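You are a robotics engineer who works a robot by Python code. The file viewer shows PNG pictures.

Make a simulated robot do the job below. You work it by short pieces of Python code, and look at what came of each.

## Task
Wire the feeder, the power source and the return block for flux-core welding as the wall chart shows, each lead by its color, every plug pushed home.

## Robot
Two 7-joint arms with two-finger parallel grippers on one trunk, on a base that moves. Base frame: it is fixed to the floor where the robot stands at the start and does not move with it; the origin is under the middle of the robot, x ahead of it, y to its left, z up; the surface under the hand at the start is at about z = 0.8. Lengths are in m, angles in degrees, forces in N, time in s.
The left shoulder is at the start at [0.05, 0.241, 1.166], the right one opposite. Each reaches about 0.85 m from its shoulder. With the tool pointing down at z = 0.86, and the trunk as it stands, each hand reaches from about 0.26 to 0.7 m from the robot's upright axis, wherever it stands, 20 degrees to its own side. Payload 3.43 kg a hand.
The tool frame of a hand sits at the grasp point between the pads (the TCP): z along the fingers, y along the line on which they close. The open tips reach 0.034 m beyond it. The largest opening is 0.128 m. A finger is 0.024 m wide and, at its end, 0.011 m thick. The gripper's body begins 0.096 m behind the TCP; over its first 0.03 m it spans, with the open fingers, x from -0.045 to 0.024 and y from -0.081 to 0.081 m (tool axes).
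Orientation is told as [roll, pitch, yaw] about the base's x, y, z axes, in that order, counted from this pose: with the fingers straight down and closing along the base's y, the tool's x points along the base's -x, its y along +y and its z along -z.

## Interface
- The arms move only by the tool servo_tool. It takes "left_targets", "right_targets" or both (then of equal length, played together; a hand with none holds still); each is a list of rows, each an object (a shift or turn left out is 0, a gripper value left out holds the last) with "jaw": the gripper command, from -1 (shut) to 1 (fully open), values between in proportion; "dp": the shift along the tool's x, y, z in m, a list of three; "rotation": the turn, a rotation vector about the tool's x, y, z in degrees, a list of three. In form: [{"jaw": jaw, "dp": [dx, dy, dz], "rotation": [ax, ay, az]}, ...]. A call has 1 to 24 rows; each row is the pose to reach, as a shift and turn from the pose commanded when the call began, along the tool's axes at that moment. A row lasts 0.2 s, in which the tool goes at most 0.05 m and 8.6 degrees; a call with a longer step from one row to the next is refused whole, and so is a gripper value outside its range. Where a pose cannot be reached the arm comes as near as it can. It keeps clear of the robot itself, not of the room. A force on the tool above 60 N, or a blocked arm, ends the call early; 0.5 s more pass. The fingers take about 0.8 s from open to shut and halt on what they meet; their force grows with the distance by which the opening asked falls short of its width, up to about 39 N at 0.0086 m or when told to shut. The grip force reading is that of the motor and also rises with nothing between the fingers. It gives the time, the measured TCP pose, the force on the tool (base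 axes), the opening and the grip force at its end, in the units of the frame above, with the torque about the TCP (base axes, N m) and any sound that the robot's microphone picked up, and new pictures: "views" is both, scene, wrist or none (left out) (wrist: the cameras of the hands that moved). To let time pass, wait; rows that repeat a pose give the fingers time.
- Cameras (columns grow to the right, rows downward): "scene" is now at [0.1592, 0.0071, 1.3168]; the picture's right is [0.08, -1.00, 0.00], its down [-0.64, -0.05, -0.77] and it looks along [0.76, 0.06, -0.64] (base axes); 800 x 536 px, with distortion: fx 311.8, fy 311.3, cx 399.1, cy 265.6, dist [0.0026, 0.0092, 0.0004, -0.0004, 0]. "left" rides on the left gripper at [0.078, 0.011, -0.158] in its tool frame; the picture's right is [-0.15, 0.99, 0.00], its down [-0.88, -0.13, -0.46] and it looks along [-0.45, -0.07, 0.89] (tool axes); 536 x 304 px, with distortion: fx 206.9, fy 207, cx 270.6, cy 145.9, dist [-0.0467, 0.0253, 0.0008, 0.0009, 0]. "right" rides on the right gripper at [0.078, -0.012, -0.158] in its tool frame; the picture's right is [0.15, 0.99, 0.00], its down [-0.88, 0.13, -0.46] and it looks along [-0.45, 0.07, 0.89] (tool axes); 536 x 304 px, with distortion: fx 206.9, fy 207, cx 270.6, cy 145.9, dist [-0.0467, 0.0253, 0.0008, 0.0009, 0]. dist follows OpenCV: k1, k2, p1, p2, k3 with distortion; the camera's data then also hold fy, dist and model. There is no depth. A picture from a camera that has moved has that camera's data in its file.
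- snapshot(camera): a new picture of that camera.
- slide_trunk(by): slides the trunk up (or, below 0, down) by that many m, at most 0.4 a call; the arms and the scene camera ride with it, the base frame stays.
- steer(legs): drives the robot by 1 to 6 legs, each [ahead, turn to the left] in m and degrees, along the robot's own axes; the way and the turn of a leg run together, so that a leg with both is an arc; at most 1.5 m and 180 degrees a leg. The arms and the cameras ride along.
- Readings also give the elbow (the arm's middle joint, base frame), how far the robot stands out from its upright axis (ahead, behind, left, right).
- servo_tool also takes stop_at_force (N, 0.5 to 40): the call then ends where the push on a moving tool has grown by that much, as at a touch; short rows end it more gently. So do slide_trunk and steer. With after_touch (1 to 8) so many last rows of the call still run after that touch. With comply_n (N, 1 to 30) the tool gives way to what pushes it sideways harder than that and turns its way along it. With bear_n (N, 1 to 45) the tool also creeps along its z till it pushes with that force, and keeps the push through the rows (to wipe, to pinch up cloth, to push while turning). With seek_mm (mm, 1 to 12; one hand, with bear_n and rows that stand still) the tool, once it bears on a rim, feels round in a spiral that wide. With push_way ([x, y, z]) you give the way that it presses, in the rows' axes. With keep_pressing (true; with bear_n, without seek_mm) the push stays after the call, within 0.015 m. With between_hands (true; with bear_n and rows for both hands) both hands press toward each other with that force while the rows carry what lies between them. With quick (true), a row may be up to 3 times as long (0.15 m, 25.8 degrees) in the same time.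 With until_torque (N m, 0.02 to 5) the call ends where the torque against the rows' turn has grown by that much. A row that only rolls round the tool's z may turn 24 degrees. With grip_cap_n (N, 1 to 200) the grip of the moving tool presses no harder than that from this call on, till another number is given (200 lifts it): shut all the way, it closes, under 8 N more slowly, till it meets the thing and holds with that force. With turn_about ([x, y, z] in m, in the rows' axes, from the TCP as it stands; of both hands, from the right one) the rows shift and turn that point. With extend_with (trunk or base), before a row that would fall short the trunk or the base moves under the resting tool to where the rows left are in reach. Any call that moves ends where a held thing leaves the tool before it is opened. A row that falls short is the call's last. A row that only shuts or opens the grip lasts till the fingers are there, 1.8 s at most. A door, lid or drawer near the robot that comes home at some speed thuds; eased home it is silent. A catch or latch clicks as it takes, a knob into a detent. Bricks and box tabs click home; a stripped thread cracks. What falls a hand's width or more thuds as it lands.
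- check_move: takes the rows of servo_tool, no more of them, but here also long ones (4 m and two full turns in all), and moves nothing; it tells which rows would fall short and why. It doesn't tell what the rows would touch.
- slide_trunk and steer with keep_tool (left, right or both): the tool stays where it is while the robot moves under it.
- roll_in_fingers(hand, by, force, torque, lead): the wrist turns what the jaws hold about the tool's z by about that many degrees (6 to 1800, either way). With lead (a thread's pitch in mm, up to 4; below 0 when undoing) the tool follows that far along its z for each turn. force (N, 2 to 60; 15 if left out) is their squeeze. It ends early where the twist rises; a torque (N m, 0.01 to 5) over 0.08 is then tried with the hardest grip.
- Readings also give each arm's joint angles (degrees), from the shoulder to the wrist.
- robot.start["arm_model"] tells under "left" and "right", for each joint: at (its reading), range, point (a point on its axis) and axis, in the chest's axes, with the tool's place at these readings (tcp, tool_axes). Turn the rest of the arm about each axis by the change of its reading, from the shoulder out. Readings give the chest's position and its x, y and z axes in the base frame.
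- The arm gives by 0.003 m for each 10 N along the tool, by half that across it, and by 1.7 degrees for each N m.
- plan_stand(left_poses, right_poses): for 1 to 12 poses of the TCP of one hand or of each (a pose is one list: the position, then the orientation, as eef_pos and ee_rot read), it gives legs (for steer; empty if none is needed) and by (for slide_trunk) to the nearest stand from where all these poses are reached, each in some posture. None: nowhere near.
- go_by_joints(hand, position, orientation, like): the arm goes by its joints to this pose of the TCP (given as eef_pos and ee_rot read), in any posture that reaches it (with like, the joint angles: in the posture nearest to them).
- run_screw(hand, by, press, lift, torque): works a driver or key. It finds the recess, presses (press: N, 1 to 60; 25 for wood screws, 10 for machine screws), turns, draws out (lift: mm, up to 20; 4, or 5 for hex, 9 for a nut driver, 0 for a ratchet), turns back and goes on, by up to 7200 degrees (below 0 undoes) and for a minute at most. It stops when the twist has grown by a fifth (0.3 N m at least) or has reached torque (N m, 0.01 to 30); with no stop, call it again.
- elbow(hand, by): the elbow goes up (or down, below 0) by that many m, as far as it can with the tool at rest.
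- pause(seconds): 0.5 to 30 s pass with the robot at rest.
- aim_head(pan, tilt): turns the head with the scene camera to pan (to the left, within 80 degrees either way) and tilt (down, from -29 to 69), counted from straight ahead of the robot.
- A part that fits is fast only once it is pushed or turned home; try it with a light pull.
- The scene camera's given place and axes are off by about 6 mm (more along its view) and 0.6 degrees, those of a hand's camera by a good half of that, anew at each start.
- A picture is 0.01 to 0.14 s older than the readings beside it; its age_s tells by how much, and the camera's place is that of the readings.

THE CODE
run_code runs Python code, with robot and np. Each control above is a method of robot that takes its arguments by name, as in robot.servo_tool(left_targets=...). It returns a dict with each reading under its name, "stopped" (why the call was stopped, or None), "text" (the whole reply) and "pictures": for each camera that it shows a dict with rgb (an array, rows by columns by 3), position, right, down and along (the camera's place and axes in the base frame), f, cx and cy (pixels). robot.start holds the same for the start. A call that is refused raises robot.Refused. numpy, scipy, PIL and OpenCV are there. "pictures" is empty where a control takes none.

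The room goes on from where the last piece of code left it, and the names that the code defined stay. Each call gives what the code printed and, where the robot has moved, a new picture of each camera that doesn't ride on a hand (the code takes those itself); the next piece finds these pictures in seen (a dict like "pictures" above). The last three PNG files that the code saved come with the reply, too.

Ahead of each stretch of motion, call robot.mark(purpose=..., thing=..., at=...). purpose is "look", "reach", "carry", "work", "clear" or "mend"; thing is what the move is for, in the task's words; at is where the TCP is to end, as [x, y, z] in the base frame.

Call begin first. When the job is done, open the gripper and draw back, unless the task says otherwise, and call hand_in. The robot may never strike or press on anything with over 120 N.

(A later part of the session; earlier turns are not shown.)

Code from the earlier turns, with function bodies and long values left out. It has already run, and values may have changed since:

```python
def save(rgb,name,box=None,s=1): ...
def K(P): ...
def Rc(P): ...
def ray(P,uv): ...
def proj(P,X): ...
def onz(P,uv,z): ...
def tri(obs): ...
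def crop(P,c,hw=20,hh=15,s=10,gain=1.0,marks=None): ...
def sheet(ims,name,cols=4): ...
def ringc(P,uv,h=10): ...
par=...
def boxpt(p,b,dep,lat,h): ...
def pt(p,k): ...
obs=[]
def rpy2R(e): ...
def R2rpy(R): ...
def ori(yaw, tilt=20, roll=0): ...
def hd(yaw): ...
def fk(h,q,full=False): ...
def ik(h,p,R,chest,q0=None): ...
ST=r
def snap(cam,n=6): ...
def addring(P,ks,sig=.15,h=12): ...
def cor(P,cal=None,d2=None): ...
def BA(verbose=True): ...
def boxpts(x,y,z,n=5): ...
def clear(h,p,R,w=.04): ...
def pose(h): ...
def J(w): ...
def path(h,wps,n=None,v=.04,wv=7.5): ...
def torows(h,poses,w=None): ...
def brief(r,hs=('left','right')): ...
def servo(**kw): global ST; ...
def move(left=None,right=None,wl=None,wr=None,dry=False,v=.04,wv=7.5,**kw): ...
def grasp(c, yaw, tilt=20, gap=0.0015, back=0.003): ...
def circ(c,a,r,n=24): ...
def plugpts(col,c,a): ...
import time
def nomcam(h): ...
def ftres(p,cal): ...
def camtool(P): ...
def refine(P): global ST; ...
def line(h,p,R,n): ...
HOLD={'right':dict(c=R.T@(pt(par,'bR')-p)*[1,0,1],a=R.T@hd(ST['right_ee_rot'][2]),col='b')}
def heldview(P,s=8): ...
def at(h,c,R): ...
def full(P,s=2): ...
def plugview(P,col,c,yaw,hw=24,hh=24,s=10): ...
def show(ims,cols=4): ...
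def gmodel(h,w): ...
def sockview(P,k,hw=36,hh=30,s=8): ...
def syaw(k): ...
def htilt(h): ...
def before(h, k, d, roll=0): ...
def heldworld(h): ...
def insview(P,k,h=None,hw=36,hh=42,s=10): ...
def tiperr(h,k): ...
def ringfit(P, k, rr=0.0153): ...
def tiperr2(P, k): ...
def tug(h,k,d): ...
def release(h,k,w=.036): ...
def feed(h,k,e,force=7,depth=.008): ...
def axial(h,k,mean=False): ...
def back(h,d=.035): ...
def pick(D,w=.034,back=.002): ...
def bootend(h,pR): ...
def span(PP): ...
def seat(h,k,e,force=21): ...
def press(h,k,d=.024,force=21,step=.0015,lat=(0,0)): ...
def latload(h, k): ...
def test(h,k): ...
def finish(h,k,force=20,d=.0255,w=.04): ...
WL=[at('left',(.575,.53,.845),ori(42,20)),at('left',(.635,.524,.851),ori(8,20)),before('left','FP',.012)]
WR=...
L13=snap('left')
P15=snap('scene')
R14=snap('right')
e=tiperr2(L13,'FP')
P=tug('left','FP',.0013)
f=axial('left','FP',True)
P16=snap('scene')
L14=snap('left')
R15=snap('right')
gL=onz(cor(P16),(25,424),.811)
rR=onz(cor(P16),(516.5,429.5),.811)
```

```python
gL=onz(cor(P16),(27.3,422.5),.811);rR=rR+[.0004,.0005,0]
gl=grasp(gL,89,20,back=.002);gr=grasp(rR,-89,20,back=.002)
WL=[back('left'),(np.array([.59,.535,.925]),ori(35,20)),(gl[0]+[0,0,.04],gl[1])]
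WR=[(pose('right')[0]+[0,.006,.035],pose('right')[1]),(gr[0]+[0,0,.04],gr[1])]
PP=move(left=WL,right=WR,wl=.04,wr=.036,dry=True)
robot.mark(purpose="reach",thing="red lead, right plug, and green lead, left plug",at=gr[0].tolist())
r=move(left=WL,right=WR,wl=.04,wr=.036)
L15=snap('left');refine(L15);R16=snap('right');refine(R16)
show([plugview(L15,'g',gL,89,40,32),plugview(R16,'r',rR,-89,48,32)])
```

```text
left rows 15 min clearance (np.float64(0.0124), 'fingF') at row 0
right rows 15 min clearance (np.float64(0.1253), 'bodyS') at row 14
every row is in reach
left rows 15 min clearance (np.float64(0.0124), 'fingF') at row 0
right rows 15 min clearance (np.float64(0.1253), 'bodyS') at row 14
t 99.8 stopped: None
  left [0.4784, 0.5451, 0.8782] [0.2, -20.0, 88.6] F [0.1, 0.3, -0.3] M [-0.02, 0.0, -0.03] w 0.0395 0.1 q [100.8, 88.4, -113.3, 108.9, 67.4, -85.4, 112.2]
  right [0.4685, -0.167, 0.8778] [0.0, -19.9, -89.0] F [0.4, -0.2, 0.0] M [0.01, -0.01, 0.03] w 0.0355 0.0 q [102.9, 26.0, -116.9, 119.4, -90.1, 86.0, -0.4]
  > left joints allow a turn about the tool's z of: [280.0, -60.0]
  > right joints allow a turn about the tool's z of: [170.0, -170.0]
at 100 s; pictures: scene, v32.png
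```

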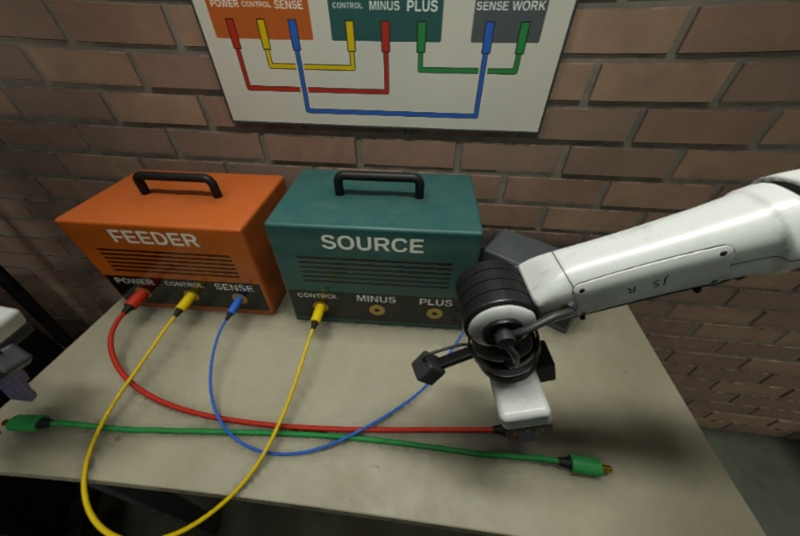

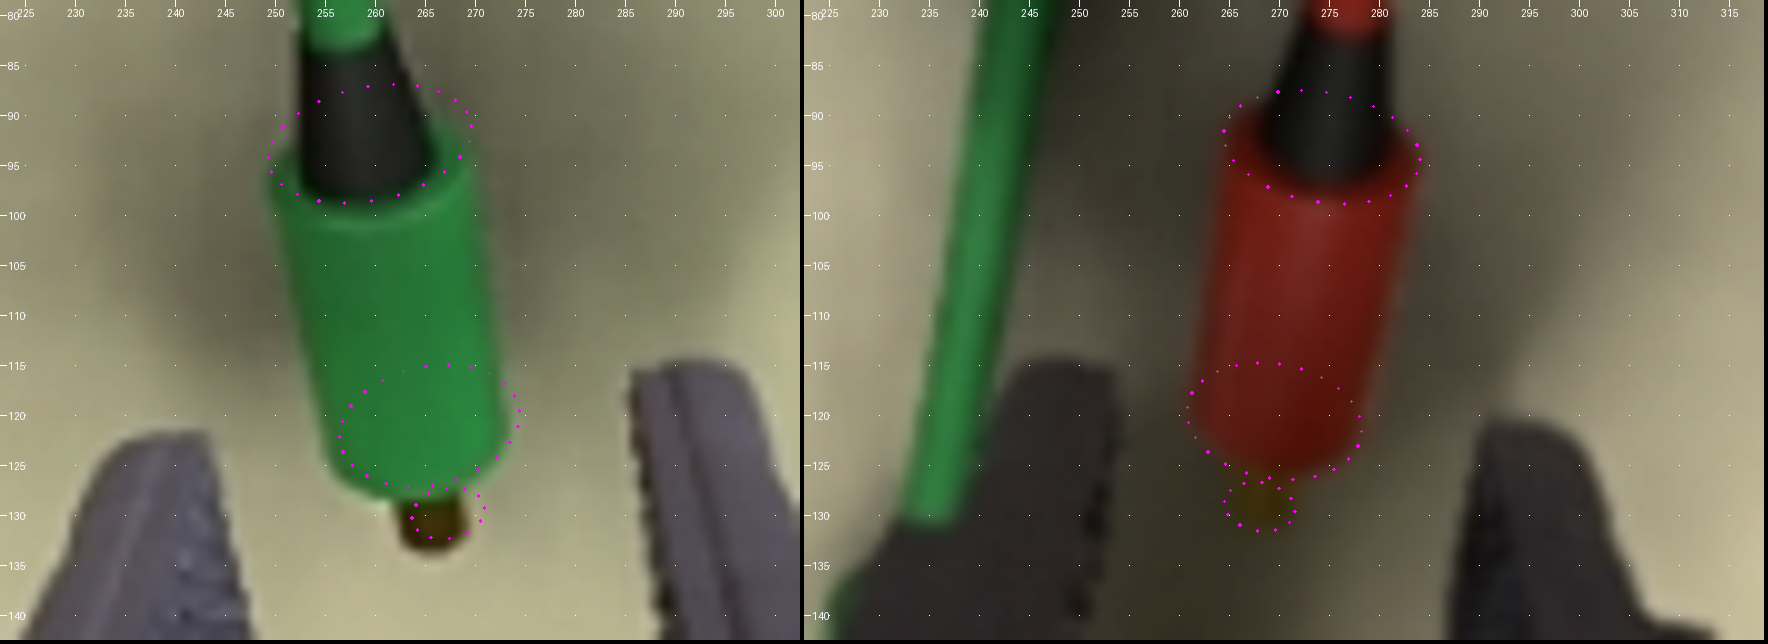

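```python
cl=onz(cor(L15),proj(cor(L15),gL)+[-.8,1.8],par['zt']+.0107);cr=onz(cor(R16),proj(cor(R16),rR)+[.1,0],par['zt']+.0107)
def pick(D,back=.002):
    G={h:grasp(c,yw,t,gap=.0006,back=back) for h,(col,c,yw,t) in D.items()}
    r=servo(**{h+'_targets':torows(h,line(h,*G[h],3)) for h in D},stop_at_force=3)
    for h in D: assert abs(pose(h)[0][2]-G[h][0][2])<.003,'stopped high'
    r=servo(**{h+'_targets':[{'jaw':-1}] for h in D})
    ims=[]
    for h,(col,c,yw,t) in D.items():
        P=snap(h);refine(P);p,R=pose(h);HOLD[h]=dict(c=R.T@(c-p)*[1,0,1],a=R.T@hd(ST[h+'_ee_rot'][2]),col=col,P=P);print(h,HOLD[h]['c'],HOLD[h]['a']);ims.append(heldview(P))
    show(ims)
pick({'left':('g',cl,88,20),'right':('r',cr,-89,20)})
WL=[at('left',(.478,.54,.88),ori(88,20)),at('left',(.46,.475,1.05),ori(80,38))]
WR=[at('right',(.467,-.155,.89),ori(-89,20)),at('right',(.47,-.07,1.0),ori(-72,20,3)),at('right',(.535,.03,.98),ori(-30,20,10)),at('right',(.59,.047,.87),ori(-8,20,12)),before('right','SM',.012,12)]
PP=move(left=WL,right=WR,dry=True,v=.032)
print(robot.check_move(right_targets=torows('right',WR+[before('right','SM',-.03,12)]))['text'])
```

```text
t 101.9 stopped: None
  left [0.4804, 0.5483, 0.836] [0.1, -20.0, 88.1] F [0.1, 0.6, -0.2] M [-0.02, 0.0, 0.05] w 0.0395 0.1 q [95.5, 85.9, -115.9, 105.8, 65.4, -77.8, 114.2]
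  right [0.4675, -0.1681, 0.837] [0.1, -19.9, -89.0] F [-0.6, 0.0, 0.5] M [-0.01, -0.01, 0.0] w 0.0355 0.1 q [98.0, 24.7, -120.0, 117.3, -95.6, 83.0, 1.1]
  > left joints allow a turn about the tool's z of: [280.0, -50.0]
  > right joints allow a turn about the tool's z of: [170.0, -170.0]
t 102.7 stopped: None
  left [0.4803, 0.5483, 0.8361] [0.1, -20.0, 88.1] F [0.0, 0.0, 0.8] M [-0.01, 0.0, 0.0] w 0.0205 39.0 q [95.5, 85.9, -115.9, 105.8, 65.4, -77.8, 114.2]
  right [0.4675, -0.1677, 0.8381] [0.0, -19.9, -89.0] F [-0.6, 0.4, -1.4] M [-0.02, -0.01, -0.05] w 0.0205 38.7 q [98.1, 24.8, -120.0, 117.4, -95.5, 83.0, 1.0]
  > left_mean force: [-0.32, 0.04, 0.0]
  > right_mean force: [0.28, 0.05, 0.03]
  > left joints allow a turn about the tool's z of: [280.0, -50.0]
  > right joints allow a turn about the tool's z of: [170.0, -170.0]
left [-0.00176367 -0.          0.02749529] [-9.39692621e-01 -6.56631134e-04  3.42019513e-01]
right [-0.0023507  -0.          0.02929343] [-9.40050268e-01 -2.38087962e-04  3.41035829e-01]
left rows 19 min clearance (np.float64(0.1679), 'bodyF') at row 0
right rows 19 min clearance (np.float64(0.0363), 'fingS') at row 18
every row is in reach
every row is in reach
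at 103 s; pictures: scene, v33.png
```

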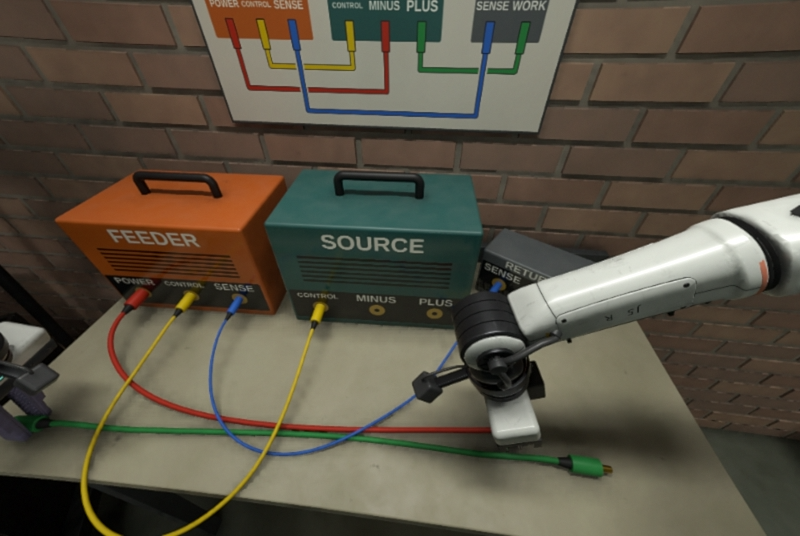

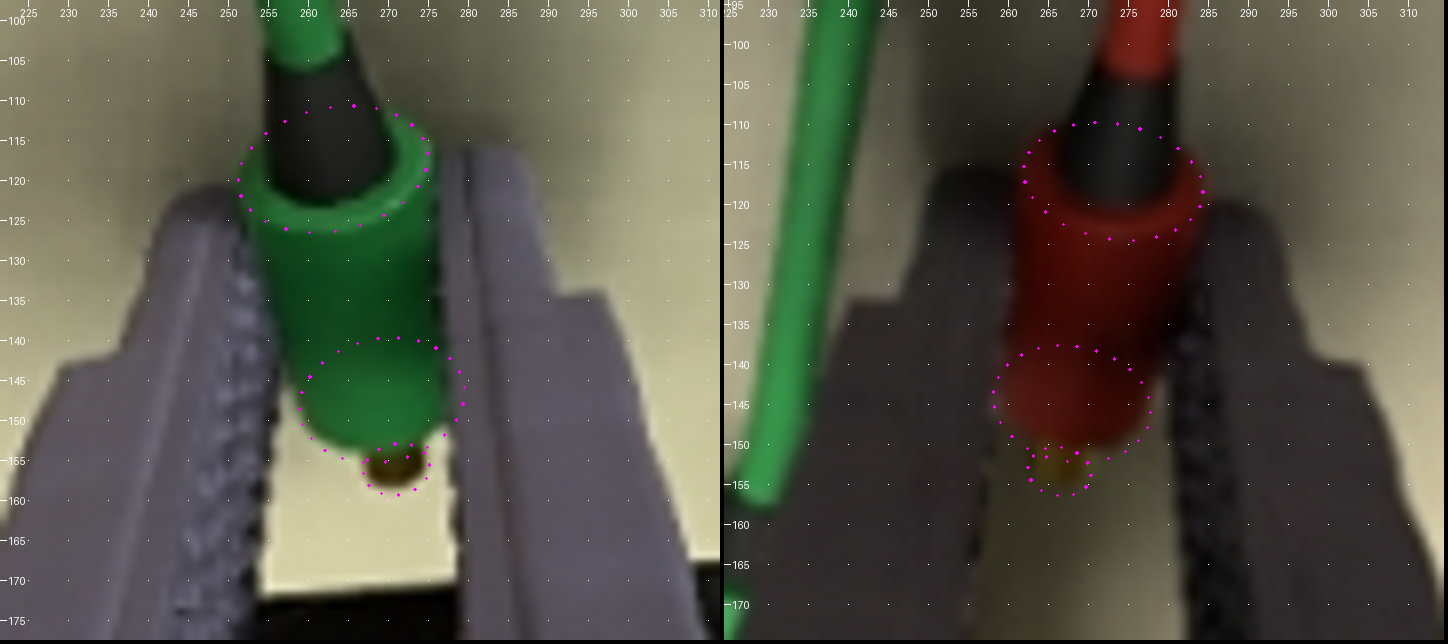

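```python
HOLD['left']['c']=HOLD['left']['c']-.0012*HOLD['left']['a'];HOLD['right']['c']=HOLD['right']['c']-.001*HOLD['right']['a']
WL=[at('left',(.478,.548,.88),ori(88,21)),at('left',(.46,.505,1.03),ori(84,36))]
WR[-1]=before('right','SM',.012,12)
pr=path('right',WR,None,.032);pl=path('left',WL,None,.025);pl+=[pl[-1]]*(len(pr)-len(pl))
robot.mark(purpose="carry",thing="red lead to the source's MINUS socket",at=WR[-1][0].tolist())
r=servo(left_targets=torows('left',pl),right_targets=torows('right',pr))
R17=snap('right');refine(R17);P17=snap('scene');L16=snap('left');refine(L16)
print(tiperr('right','SM'),tiperr2(R17,'SM')*1000)
show([insview(R17,'SM'),full(R17),full(L16)])
```

```text
t 107.1 stopped: None
  left [0.4584, 0.4889, 1.0512] [-0.3, -35.8, 84.0] F [0.7, -0.2, -1.4] M [0.03, -0.02, 0.0] w 0.0205 38.9 q [147.3, 80.4, -134.8, 127.4, 73.1, -114.9, 119.8]
  right [0.6109, 0.0393, 0.8745] [12.9, -19.4, -8.9] F [-0.4, 0.0, -0.2] M [-0.01, -0.01, -0.02] w 0.0205 38.9 q [95.2, 11.0, -109.7, 95.9, -109.1, 60.0, -80.3]
  > left joints allow a turn about the tool's z of: [290.0, -50.0]
  > right joints allow a turn about the tool's z of: [290.0, -90.0]
(array([-12.7,  -1.5,  -1.3]), array([-0.3, -0.1])) [-12.31008339  -1.89131585  -1.51069965]
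at 107 s; pictures: scene, v34.png
```

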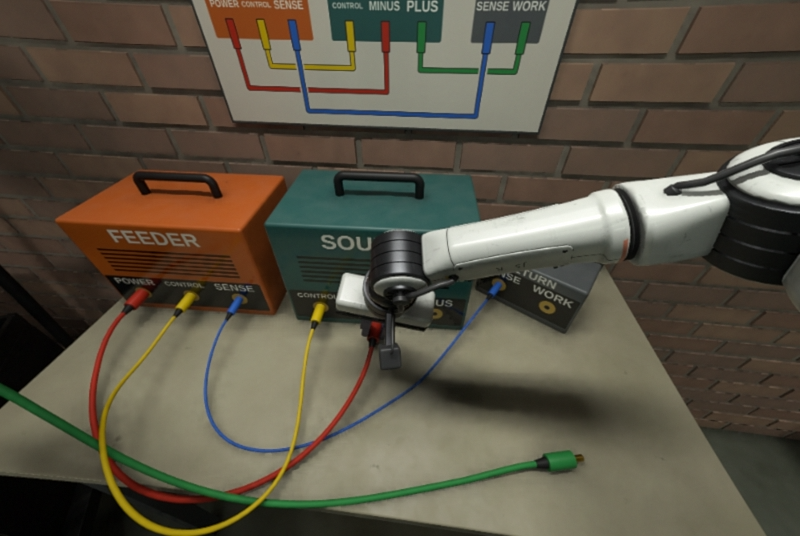

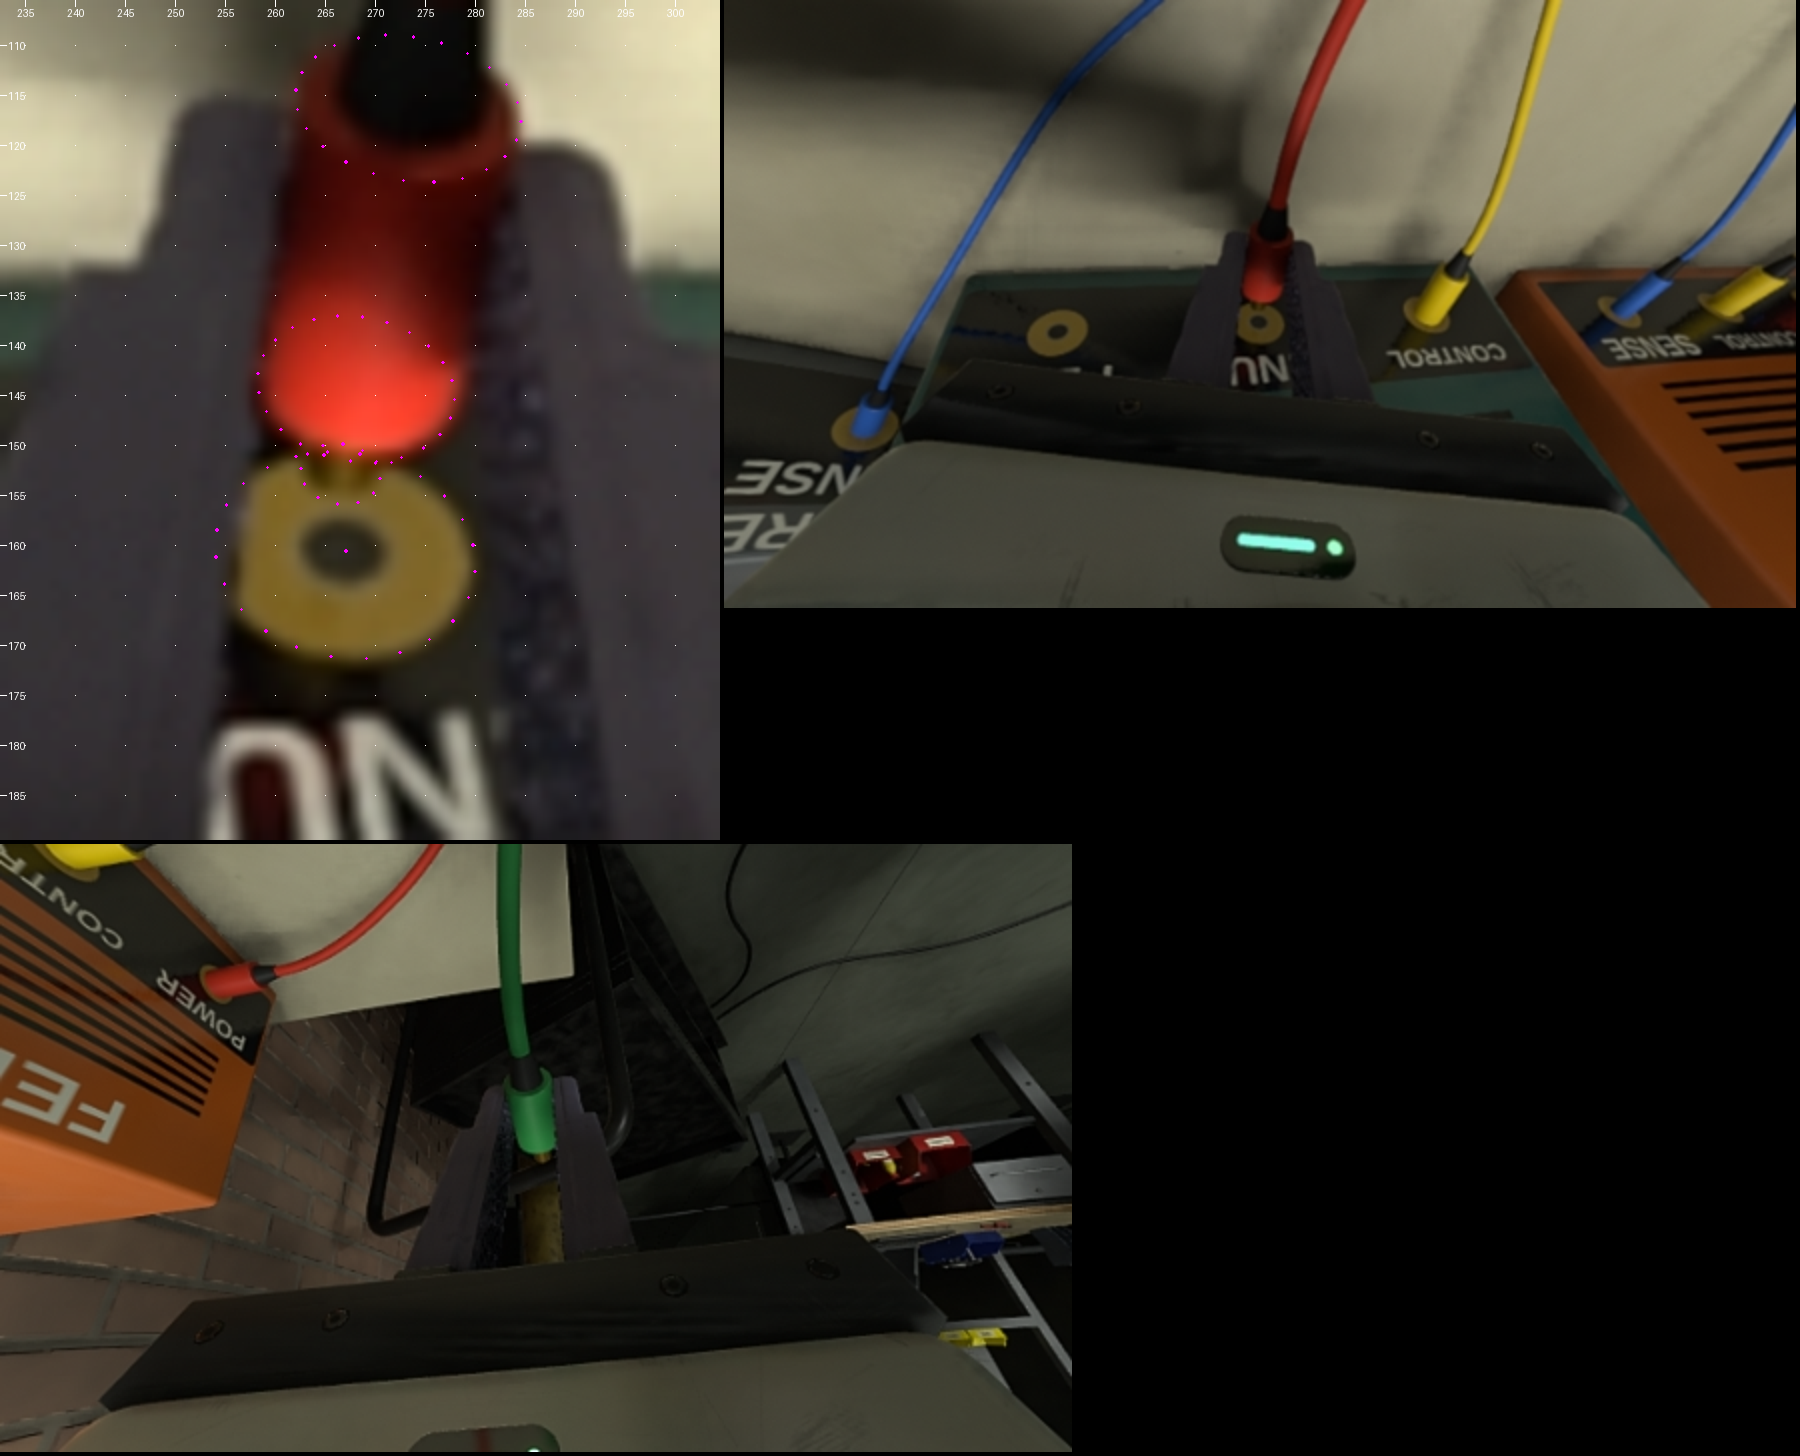

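```python
obs.append((R17,'SM',np.array([266.8,160.6]),.25));obs.append((R17,'SP',ringfit(R17,'SP',.015),.25));BA(False)
e=tiperr2(R17,'SM');print(e*1000,tiperr('right','SM'));e[1]+=.0003;e[2]-=.0002
P=feed('right','SM',e,force=12,depth=.008);print(latload('right','SM'))
if tiperr('right','SM')[0][0]>2.8 and not ST['stopped']: P=finish('right','SM',force=22,d=.027)
P18=snap('scene');gR=onz(cor(P18),(560,461),.811);print(gR)
show([insview(P,'SM',s=8),plugview(P18,'g',gR,-82,34,20)])
```

```text
SP 48 [1.000e-02 4.800e-01 1.515e+01]; [-12.61196085  -1.65350259  -1.46218561] (array([-12.8,  -1.5,  -1.3]), array([-0.3, -0.1]))
t 109.2 stopped: None
  right [0.6305, 0.0397, 0.8766] [12.5, -19.2, -8.6] F [-4.2, -2.2, 0.6] M [-0.07, 0.01, -0.08] w 0.0205 39.4 q [94.9, 10.1, -109.2, 91.2, -106.7, 59.7, -84.9]
  > right joints allow a turn about the tool's z of: [290.0, -90.0]
(array([5.7, 0.6, 1.5]), array([-0.2, -0.3]))
[-3.6012591  -2.43470327  1.33842109]
t 113.1 stopped: stopped in row 17 (right hand): the force on the tool changed by as much as was asked; the commanded pose now lies on the row's line, as far along as the tool got
  right [0.641, 0.0382, 0.8771] [12.2, -18.5, -8.1] F [-5.3, -3.1, 2.3] M [-0.06, 0.01, -0.11] w 0.0205 38.7 q [94.4, 9.8, -108.6, 88.1, -104.6, 59.5, -88.7]
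  > right joints allow a turn about the tool's z of: [300.0, -80.0]
  > heard: snap
  > stopped in row 17 (right hand): the force on the tool changed by as much as was asked; the commanded pose now lies on the row's line, as far along as the tool got
(array([15.9,  0.8,  0.3]), array([ 0.2, -1. ]))
t 114.2 stopped: None
  right [0.6403, 0.0381, 0.8761] [13.2, -19.7, -8.5] F [4.9, 3.7, -2.3] M [0.05, -0.11, 0.05] w 0.0205 38.7 q [94.5, 10.7, -109.0, 90.1, -107.0, 58.6, -86.6]
  > left_mean force: [0.0, -0.16, -0.96]
  > right_mean force: [5.46, 3.15, -2.16]
  > right joints allow a turn about the tool's z of: [300.0, -90.0]
(array([16.4,  0.4,  0.8]), array([0.2, 0.3]))
pull 5.2
t 115.4 stopped: None
  right [0.6392, 0.0377, 0.8765] [13.2, -19.6, -8.4] F [0.7, -0.2, 1.1] M [0.0, 0.01, -0.01] w 0.0396 0.1 q [94.4, 10.6, -109.0, 90.0, -106.9, 58.6, -86.7]
  > left_mean force: [0.08, 0.11, -0.62]
  > right_mean force: [-0.25, 0.5, -0.83]
  > right joints allow a turn about the tool's z of: [300.0, -80.0]
OK
[ 0.42654003 -0.22954313  0.811     ]
at 115 s; pictures: scene, v35.png
```

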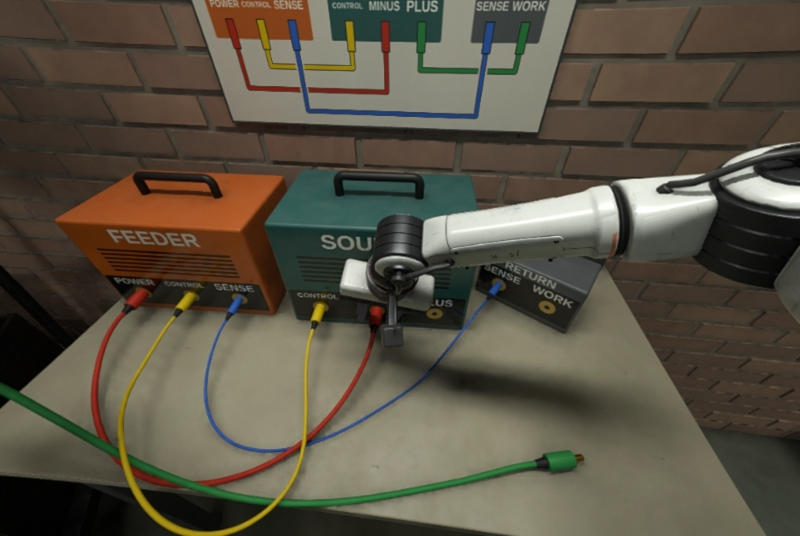

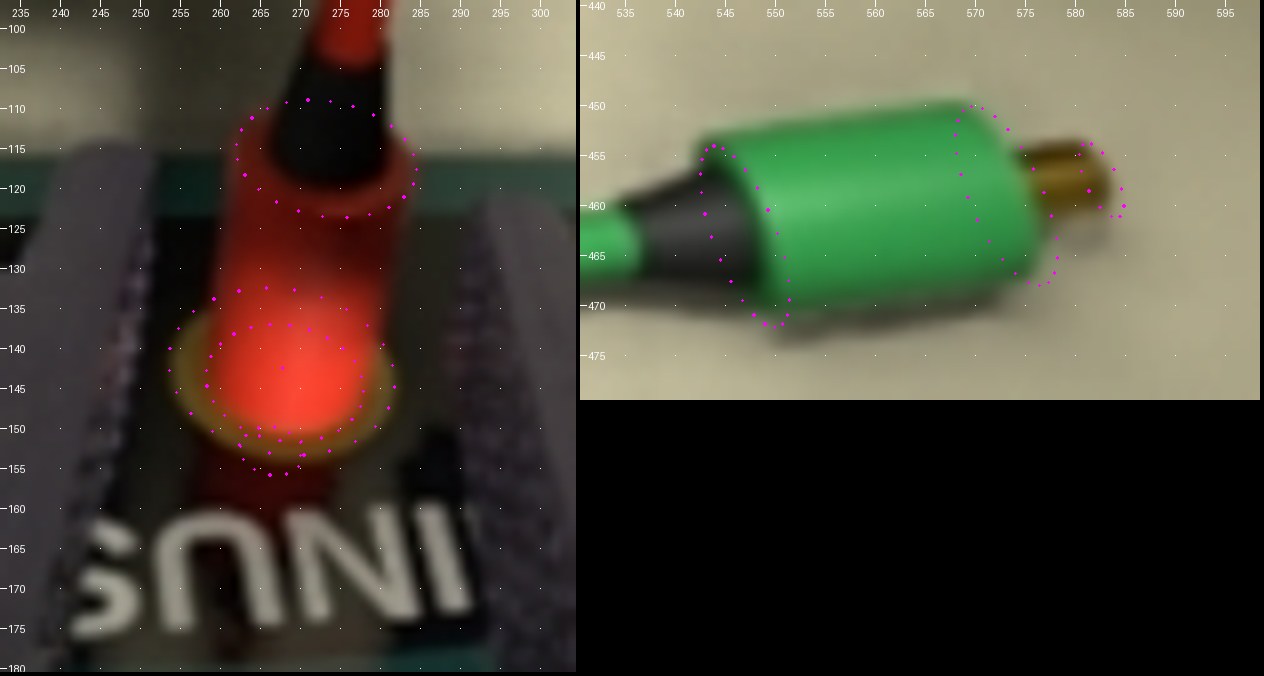

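```python
gr=grasp(gR,-82,20,back=.002)
WR=[back('right',.04),(np.array([.53,-.095,.93]),ori(-42,20,6)),(gr[0]+[0,0,.04],gr[1])]
PP=move(right=WR,wr=.04,dry=True)
robot.mark(purpose="reach",thing="green lead, right plug",at=gr[0].tolist())
r=move(right=WR,wr=.04)
R18=snap('right');refine(R18);P19=snap('scene')
show([plugview(R18,'g',gR,-82,40,32),plugview(P19,'g',gR,-82,34,20)])
```

```text
right rows 13 min clearance (np.float64(0.0129), 'fingS') at row 0
every row is in reach
right rows 13 min clearance (np.float64(0.0129), 'fingS') at row 0
t 118.4 stopped: None
  right [0.4204, -0.2161, 0.8812] [-0.1, -20.1, -82.1] F [-0.5, 1.1, 0.1] M [0.04, 0.02, 0.01] w 0.0396 0.1 q [101.5, 37.6, -117.0, 134.8, -98.0, 89.7, -1.3]
  > right joints allow a turn about the tool's z of: [170.0, -170.0]
at 118 s; pictures: scene, v36.png
```

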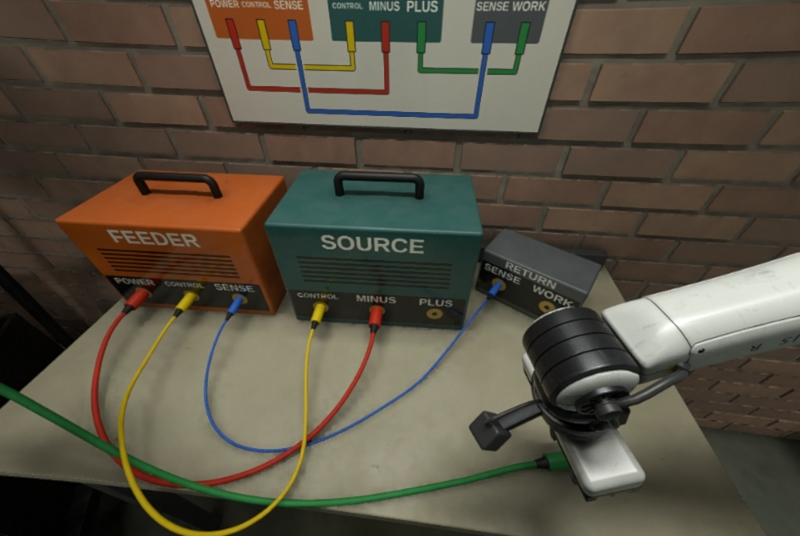

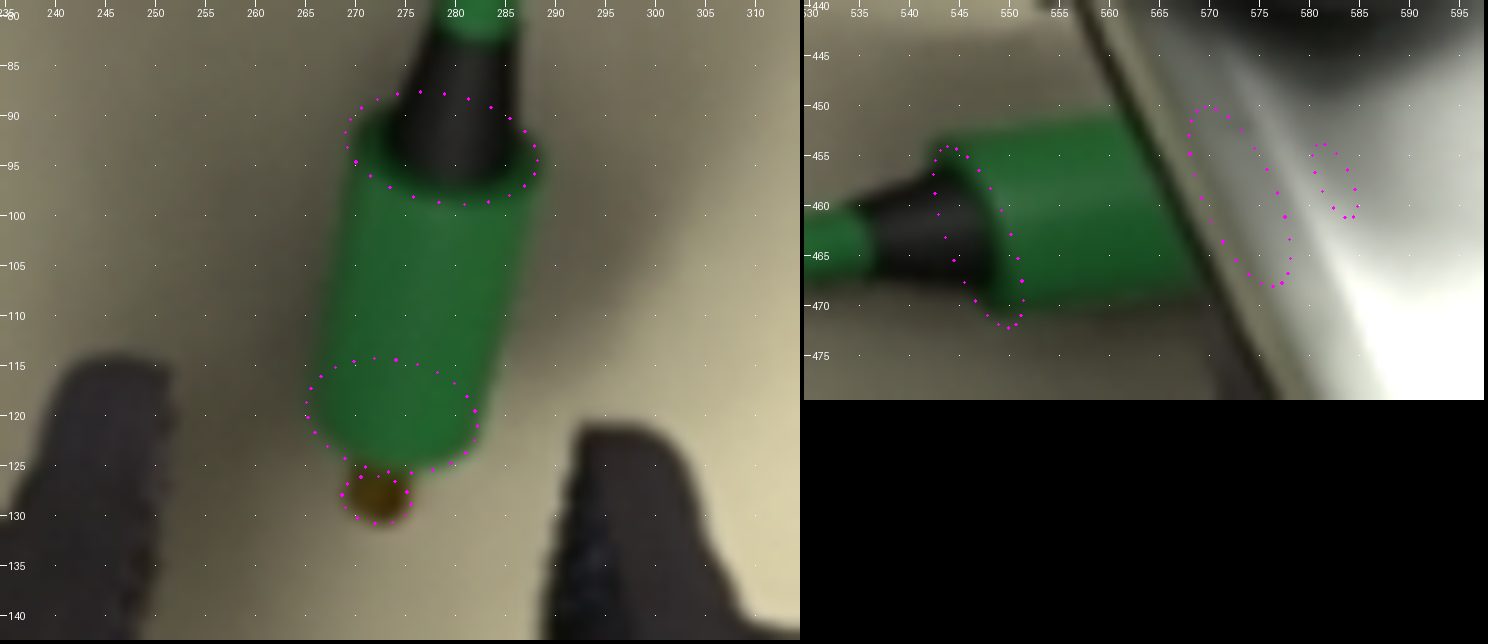

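```python
cr=onz(cor(R18),proj(cor(R18),gR)+[.4,.2],par['zt']+.0107)
pick({'right':('g',cr,-82,20)})
for c,o in(((.31,.51,1.02),(95,30,0)),((.33,.52,1.0),(90,20,0)),((.33,.52,1.0),(70,20,0)),((.33,.52,1.0),(90,35,15)),((.35,.50,1.05),(80,40,10)),((.33,.53,.98),(60,10,-10))):
    w=at('left',c,ori(*o));q,e=ik('left',w[0],w[1],np.array(ST['chest position']),ST['left_joint angles'])
    print(c,o,q.round(0),round(e,1),robot.check_move(left_targets=torows('left',line('left',*w,5)))['text'][:160])
for c,o in(((.41,-.26,.97),(-82,20,0)),((.42,-.26,.99),(-82,15,0)),((.43,-.26,1.0),(-80,20,0))):
    w=at('right',c,ori(*o));q,e=ik('right',w[0],w[1],np.array(ST['chest position']),ST['right_joint angles'])
    print(c,o,q.round(0),round(e,1),robot.check_move(right_targets=torows('right',line('right',*w,5)))['text'][:160])
```

```text
t 120.6 stopped: None
  right [0.4252, -0.2191, 0.8362] [-0.4, -20.4, -82.0] F [-0.5, -0.6, -0.8] M [0.0, -0.01, -0.01] w 0.0396 0.1 q [96.6, 36.0, -121.9, 131.2, -105.1, 86.0, -0.9]
  > right joints allow a turn about the tool's z of: [180.0, -170.0]
t 121.3 stopped: None
  right [0.4251, -0.2191, 0.8362] [-0.4, -20.3, -82.0] F [0.8, -0.5, 0.4] M [0.03, 0.06, 0.01] w 0.0205 39.1 q [96.6, 36.0, -121.8, 131.2, -105.0, 86.0, -0.9]
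  > left_mean force: [-0.24, 0.01, -0.94]
  > right_mean force: [-0.17, 0.01, 0.22]
  > right joints allow a turn about the tool's z of: [180.0, -170.0]
right [-0.00128179  0.          0.0271207 ] [-0.93782837  0.00284724  0.34708766]
(0.31, 0.51, 1.02) (95, 30, 0) [ 158.   74. -147.  144.   94. -115.  154.] 101.1 left hand would fall short: row 1, 2, 3, 4, 5 (row 1: joint 3, 6 at its end (1 is at the shoulder); short by 0.015 m and 1.0 degrees; the last pose is in reach 
(0.33, 0.52, 1.0) (90, 20, 0) [ 51. 127. -46. 137.  94. -87. 109.] 0.0 left hand would fall short: row 1, 2, 3, 4, 5 (row 1: joint 3, 6 at its end (1 is at the shoulder); short by 0.012 m and 1.0 degrees; another posture of the arm
(0.33, 0.52, 1.0) (70, 20, 0) [ 66. 129. -56. 140.  91. -86.  85.] 0.0 left hand would fall short: row 1, 2, 3, 4, 5 (row 1: joint 3, 6 at its end (1 is at the shoulder); short by 0.013 m and 2.0 degrees; another posture of the arm
(0.33, 0.52, 1.0) (90, 35, 15) [ 144.   74. -147.  131.   85. -115.  134.] 74.9 left hand would fall short: row 1, 2, 3, 4, 5 (row 1: joint 3, 6 at its end (1 is at the shoulder); short by 0.009 m and 1.0 degrees; another posture of the arm
(0.35, 0.5, 1.05) (80, 40, 10) [ 159.   64. -147.  143.   94. -115.  136.] 67.9 left hand would fall short: row 1, 2, 3, 4, 5 (row 1: joint 3, 6 at its end (1 is at the shoulder); short by 0.008 m and 1.0 degrees; the last pose is in reach 
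(0.33, 0.53, 0.98) (60, 10, -10) [ 82. 133. -72. 129.  99. -82.  58.] 0.0 left hand would fall short: row 1, 2, 3, 4, 5 (row 1: joint 3, 6 at its end (1 is at the shoulder); short by 0.016 m and 4.0 degrees; another posture of the arm
(0.41, -0.26, 0.97) (-82, 20, 0) [ 124.   48. -112.  140.  -76.   96.  -12.] 0.0 every row is in reach
(0.42, -0.26, 0.99) (-82, 15, 0) [ 125.   54. -108.  137.  -73.   97.  -19.] 0.0 every row is in reach
(0.43, -0.26, 1.0) (-80, 20, 0) [ 128.   48. -111.  135.  -73.   98.  -20.] 0.0 every row is in reach
at 121 s; pictures: scene, v37.png
```

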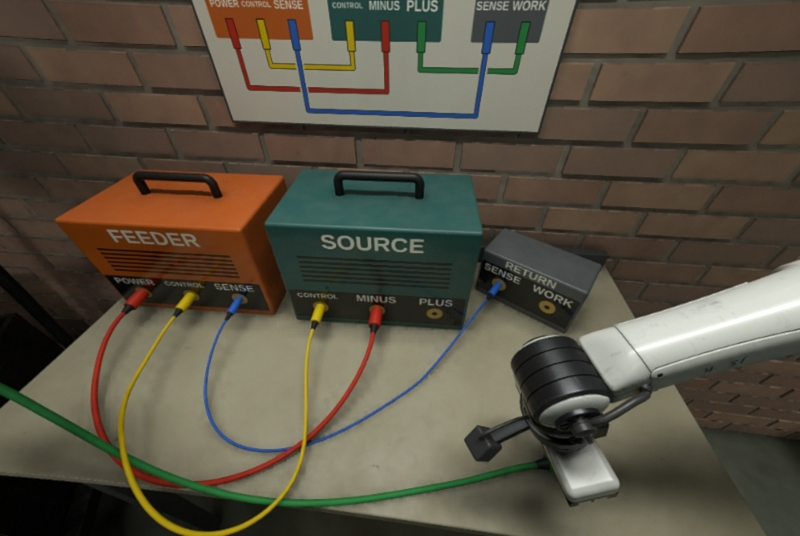

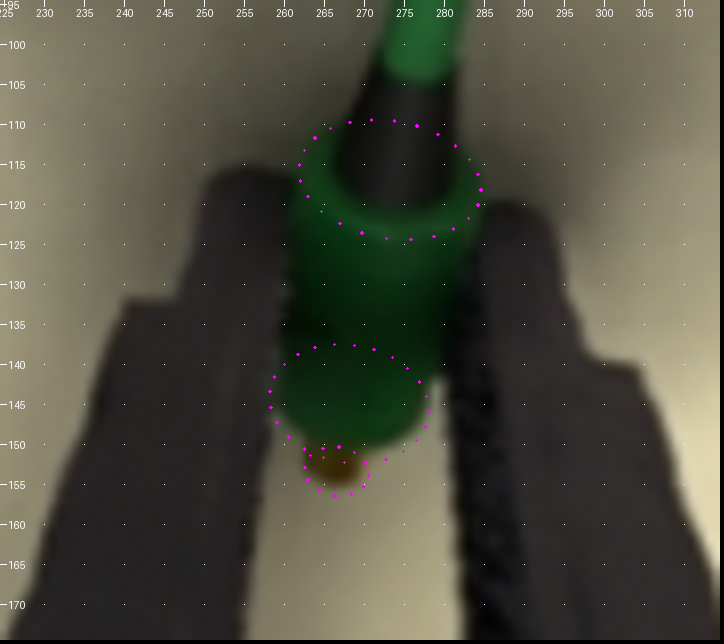

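```python
HOLD['right']['c']=HOLD['right']['c']-.0008*HOLD['right']['a']
import itertools
def okpath(h,W):
    ps=path(h,W,None,.035);idx=np.unique(np.linspace(0,len(ps)-1,min(len(ps),24)).round().astype(int))
    return robot.check_move(**{h+'_targets':torows(h,[ps[i] for i in idx])})['text']
t0=time.time()
for c in((.38,.36,1.08),(.40,.36,1.14),(.43,.36,1.18),(.36,.34,1.03)):
    for o in((65,15,0),(45,15,0),(45,25,-15),(25,20,0),(60,10,-20)):
        w=at('left',c,ori(*o));print(c,o,okpath('left',[w])[:130])
for c in((.42,-.40,1.05),(.45,-.40,1.1),(.48,-.40,1.13),(.40,-.42,1.0)):
    for o in((-70,20,0),(-55,20,15)):
        w=at('right',c,ori(*o));print(c,o,okpath('right',[w])[:130])
print(time.time()-t0)
```

```text
(0.38, 0.36, 1.08) (65, 15, 0) every row is in reach
(0.38, 0.36, 1.08) (45, 15, 0) left hand would fall short: row 4, 5 (row 4: joint 1, 6 at its end (1 is at the shoulder); short by 0.01 m and 2.0 degrees; anothe
(0.38, 0.36, 1.08) (45, 25, -15) left hand would fall short: row 3, 4, 5, 6, 7 (row 3: joint 1, 3, 6 at its end (1 is at the shoulder); short by 0.027 m and 7.0 de
(0.38, 0.36, 1.08) (25, 20, 0) left hand would fall short: row 4, 5, 6, 7, 8, 9, 10 (row 4: joint 1, 3, 6 at its end (1 is at the shoulder); short by 0.015 m and
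(0.38, 0.36, 1.08) (60, 10, -20) left hand would fall short: row 3, 4, 5, 6, 7 (row 3: joint 1, 3, 6 at its end (1 is at the shoulder); short by 0.027 m and 7.0 de
(0.4, 0.36, 1.14) (65, 15, 0) every row is in reach
(0.4, 0.36, 1.14) (45, 15, 0) left hand would fall short: row 5 (row 5: joint 1, 6 at its end (1 is at the shoulder); short by 0.021 m and 5.0 degrees; another 
(0.4, 0.36, 1.14) (45, 25, -15) left hand would fall short: row 3, 4, 5, 6, 7 (row 3: joint 1, 6 at its end (1 is at the shoulder); short by 0.02 m and 5.0 degree
(0.4, 0.36, 1.14) (25, 20, 0) left hand would fall short: row 4, 5, 6, 7, 8, 9 (row 4: joint 1, 6 at its end (1 is at the shoulder); short by 0.008 m and 3.0 de
(0.4, 0.36, 1.14) (60, 10, -20) left hand would fall short: row 3, 4, 5, 6, 7 (row 3: joint 1, 6 at its end (1 is at the shoulder); short by 0.02 m and 5.0 degree
(0.43, 0.36, 1.18) (65, 15, 0) every row is in reach
(0.43, 0.36, 1.18) (45, 15, 0) every row is in reach
(0.43, 0.36, 1.18) (45, 25, -15) every row is in reach
(0.43, 0.36, 1.18) (25, 20, 0) every row is in reach
(0.43, 0.36, 1.18) (60, 10, -20) every row is in reach
(0.36, 0.34, 1.03) (65, 15, 0) left hand would fall short: row 5, 6, 7 (row 5: joint 4, 6 at its end (1 is at the shoulder); short by 0.005 m and 1.0 degrees; th
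(0.36, 0.34, 1.03) (45, 15, 0) left hand would fall short: row 5, 6, 7 (row 5: joint 4, 6 at its end (1 is at the shoulder); short by 0.029 m and 6.0 degrees; th
(0.36, 0.34, 1.03) (45, 25, -15) left hand would fall short: row 3, 4, 5, 6, 7 (row 3: joint 3, 6 at its end (1 is at the shoulder); short by 0.03 m and 7.0 degree
(0.36, 0.34, 1.03) (25, 20, 0) left hand would fall short: row 4, 5, 6, 7, 8, 9, 10 (row 4: joint 1, 3, 6 at its end (1 is at the shoulder); short by 0.011 m and
(0.36, 0.34, 1.03) (60, 10, -20) left hand would fall short: row 3, 4, 5, 6, 7 (row 3: joint 1, 3, 6 at its end (1 is at the shoulder); short by 0.03 m and 7.0 deg
(0.42, -0.4, 1.05) (-70, 20, 0) every row is in reach
(0.42, -0.4, 1.05) (-55, 20, 15) right hand would fall short: row 4, 5, 6, 7, 8, 9, 10 (row 4: joint 4 at its end (1 is at the shoulder); short by 0.034 m and 4.0 
(0.45, -0.4, 1.1) (-70, 20, 0) every row is in reach
(0.45, -0.4, 1.1) (-55, 20, 15) right hand would fall short: row 4, 5, 6, 7, 8, 9, 10, 11 (row 4: joint 4 at its end (1 is at the shoulder); short by 0.012 m and 
(0.48, -0.4, 1.13) (-70, 20, 0) every row is in reach
(0.48, -0.4, 1.13) (-55, 20, 15) every row is in reach
(0.4, -0.42, 1.0) (-70, 20, 0) right hand would fall short: row 5, 6, 7, 8 (row 5: joint 4 at its end (1 is at the shoulder); short by 0.023 m and 1.0 degrees; a
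(0.4, -0.42, 1.0) (-55, 20, 15) right hand would fall short: row 3, 4, 5, 6, 7, 8, 9 (row 3: joint 4 at its end (1 is at the shoulder); short by 0.012 m and 2.0 d
5.374565601348877
at 121 s; pictures: scene
```

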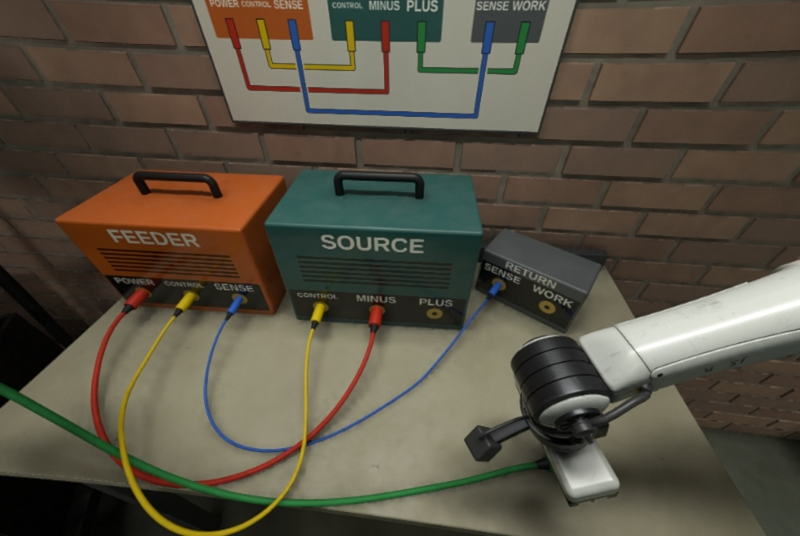

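```python
WL=[at('left',(.385,.37,1.11),ori(68,15))]
WR=[at('right',(.427,-.25,.89),ori(-81,20)),at('right',(.425,-.40,1.07),ori(-73,20))]
PP=move(left=WL,right=WR,dry=True,v=.028);span(PP)
WL2=[at('left',(.47,.20,1.07),ori(45,15,-3)),at('left',(.545,-.01,.94),ori(8,20,-15)),at('left',(.585,-.062,.866),ori(-3,20,-18)),before('left','SP',.012,-18)]
WR2=[at('right',(.52,-.33,1.0),ori(-58,20,5)),at('right',(.612,-.245,.87),ori(-40,20,14)),before('right','RW',.012,15)]
print(okpath('left',WL+WL2+[before('left','SP',-.03,-18)]));print(okpath('right',WR+WR2+[before('right','RW',-.03,15)]))
from scipy.spatial import cKDTree
def cloud(h,w): return w[0]+np.vstack(list(gmodel(h,.04).values()))@w[1].T
def gap(a,b): return cKDTree(cloud('left',a)).query(cloud('right',b))[0].min()
print(gap(WL2[-1],WR2[-1]),gap(WL2[-2],WR2[-2]),clear('right',*before('right','RW',-.015,15)),clear('right',*WR2[-1]),clear('right',*WR2[-2]))
```

```text
left rows 13 min clearance (np.float64(0.2199), 'bodyF') at row 0
right rows 13 min clearance (np.float64(0.1772), 'bodyS') at row 0
left hand would fall short: row 9, 10, 11, 12, 13 (row 9: joint 1, 6 at its end (1 is at the shoulder); short by 0.007 m and 1.0 degrees; another posture of the arm reaches the last pose; with extend_with the robot looks for a place from which the rows are in reach)
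span 0.696 [0.69, 0.68, 0.672, 0.666, 0.663, 0.663, 0.664, 0.668, 0.674, 0.681, 0.69, 0.7, 0.705]
left hand would fall short: row 2, 3, 4, 5 (row 2: joint 3, 6 at its end (1 is at the shoulder); short by 0.021 m and 2.0 degrees; another posture of the arm reaches the last pose; with extend_with the robot looks for a place from which the rows are in reach)
every row is in reach
0.09753672100723926 0.08044214242420457 (np.float64(0.0068), 'fingR') (np.float64(0.0338), 'fingR') (np.float64(0.0653), 'fingR')
at 121 s; pictures: scene
```

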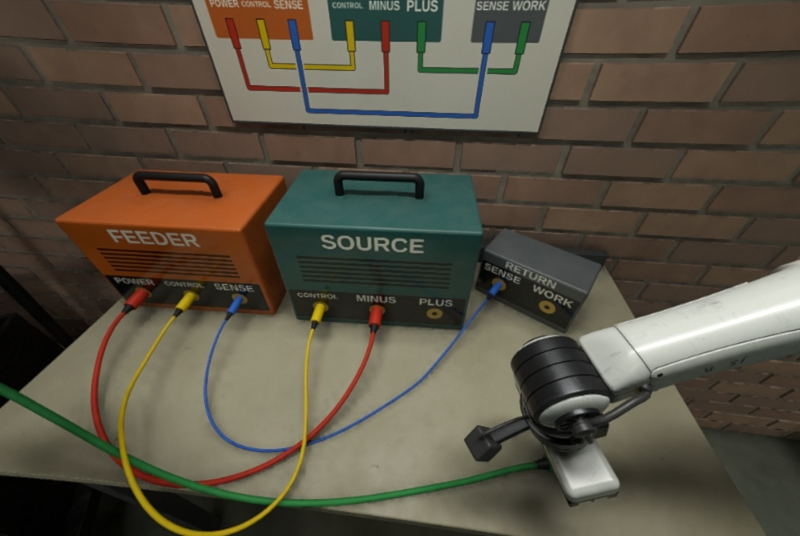

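```python
ch=np.array(ST['chest position'])
for c in((.39,.32,1.09),(.40,.32,1.12),(.41,.34,1.13),(.42,.34,1.15)):
    for o in((75,20,0),(70,15,0),(80,28,0),(70,20,8)):
        w=at('left',c,ori(*o));ps=path('left',[w],14,.028)
        q,e=ik('left',w[0],w[1],ch,ST['left_joint angles'])
        print(c,o,q.round(0),robot.check_move(left_targets=torows('left',ps))['text'][:110])
```

```text
(0.39, 0.32, 1.09) (75, 20, 0) [ 144.   64. -105.  137.  119. -113.  144.] every row is in reach
(0.39, 0.32, 1.09) (70, 15, 0) [ 141.   69.  -99.  136.  120. -114.  137.] every row is in reach
(0.39, 0.32, 1.09) (80, 28, 0) [ 149.   55. -113.  137.  119. -112.  153.] every row is in reach
(0.39, 0.32, 1.09) (70, 20, 8) [ 145.   59. -110.  133.  121. -114.  137.] every row is in reach
(0.4, 0.32, 1.12) (75, 20, 0) [ 149.   61. -107.  131.  121. -115.  141.] every row is in reach
(0.4, 0.32, 1.12) (70, 15, 0) [ 147.   65. -104.  130.  122. -115.  133.] every row is in reach
(0.4, 0.32, 1.12) (80, 28, 0) [ 152.   53. -113.  132.  121. -114.  148.] every row is in reach
(0.4, 0.32, 1.12) (70, 20, 8) [ 150.   56. -112.  127.  123. -115.  132.] every row is in reach
(0.41, 0.34, 1.13) (75, 20, 0) [ 156.   62. -115.  128.  119. -115.  134.] every row is in reach
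(0.41, 0.34, 1.13) (70, 15, 0) [ 155.   66. -113.  126.  120. -115.  126.] every row is in reach
(0.41, 0.34, 1.13) (80, 28, 0) [ 156.   55. -117.  129.  118. -115.  142.] every row is in reach
(0.41, 0.34, 1.13) (70, 20, 8) [ 156.   57. -120.  124.  121. -115.  125.] every row is in reach
(0.42, 0.34, 1.15) (75, 20, 0) [ 159.   59. -117.  123.  120. -115.  130.] every row is in reach
(0.42, 0.34, 1.15) (70, 15, 0) [ 158.   63. -115.  122.  121. -115.  124.] every row is in reach
(0.42, 0.34, 1.15) (80, 28, 0) [ 159.   53. -120.  125.  119. -115.  138.] every row is in reach
(0.42, 0.34, 1.15) (70, 20, 8) [ 159.   54. -122.  119.  122. -115.  122.] every row is in reach
at 121 s; pictures: scene
```

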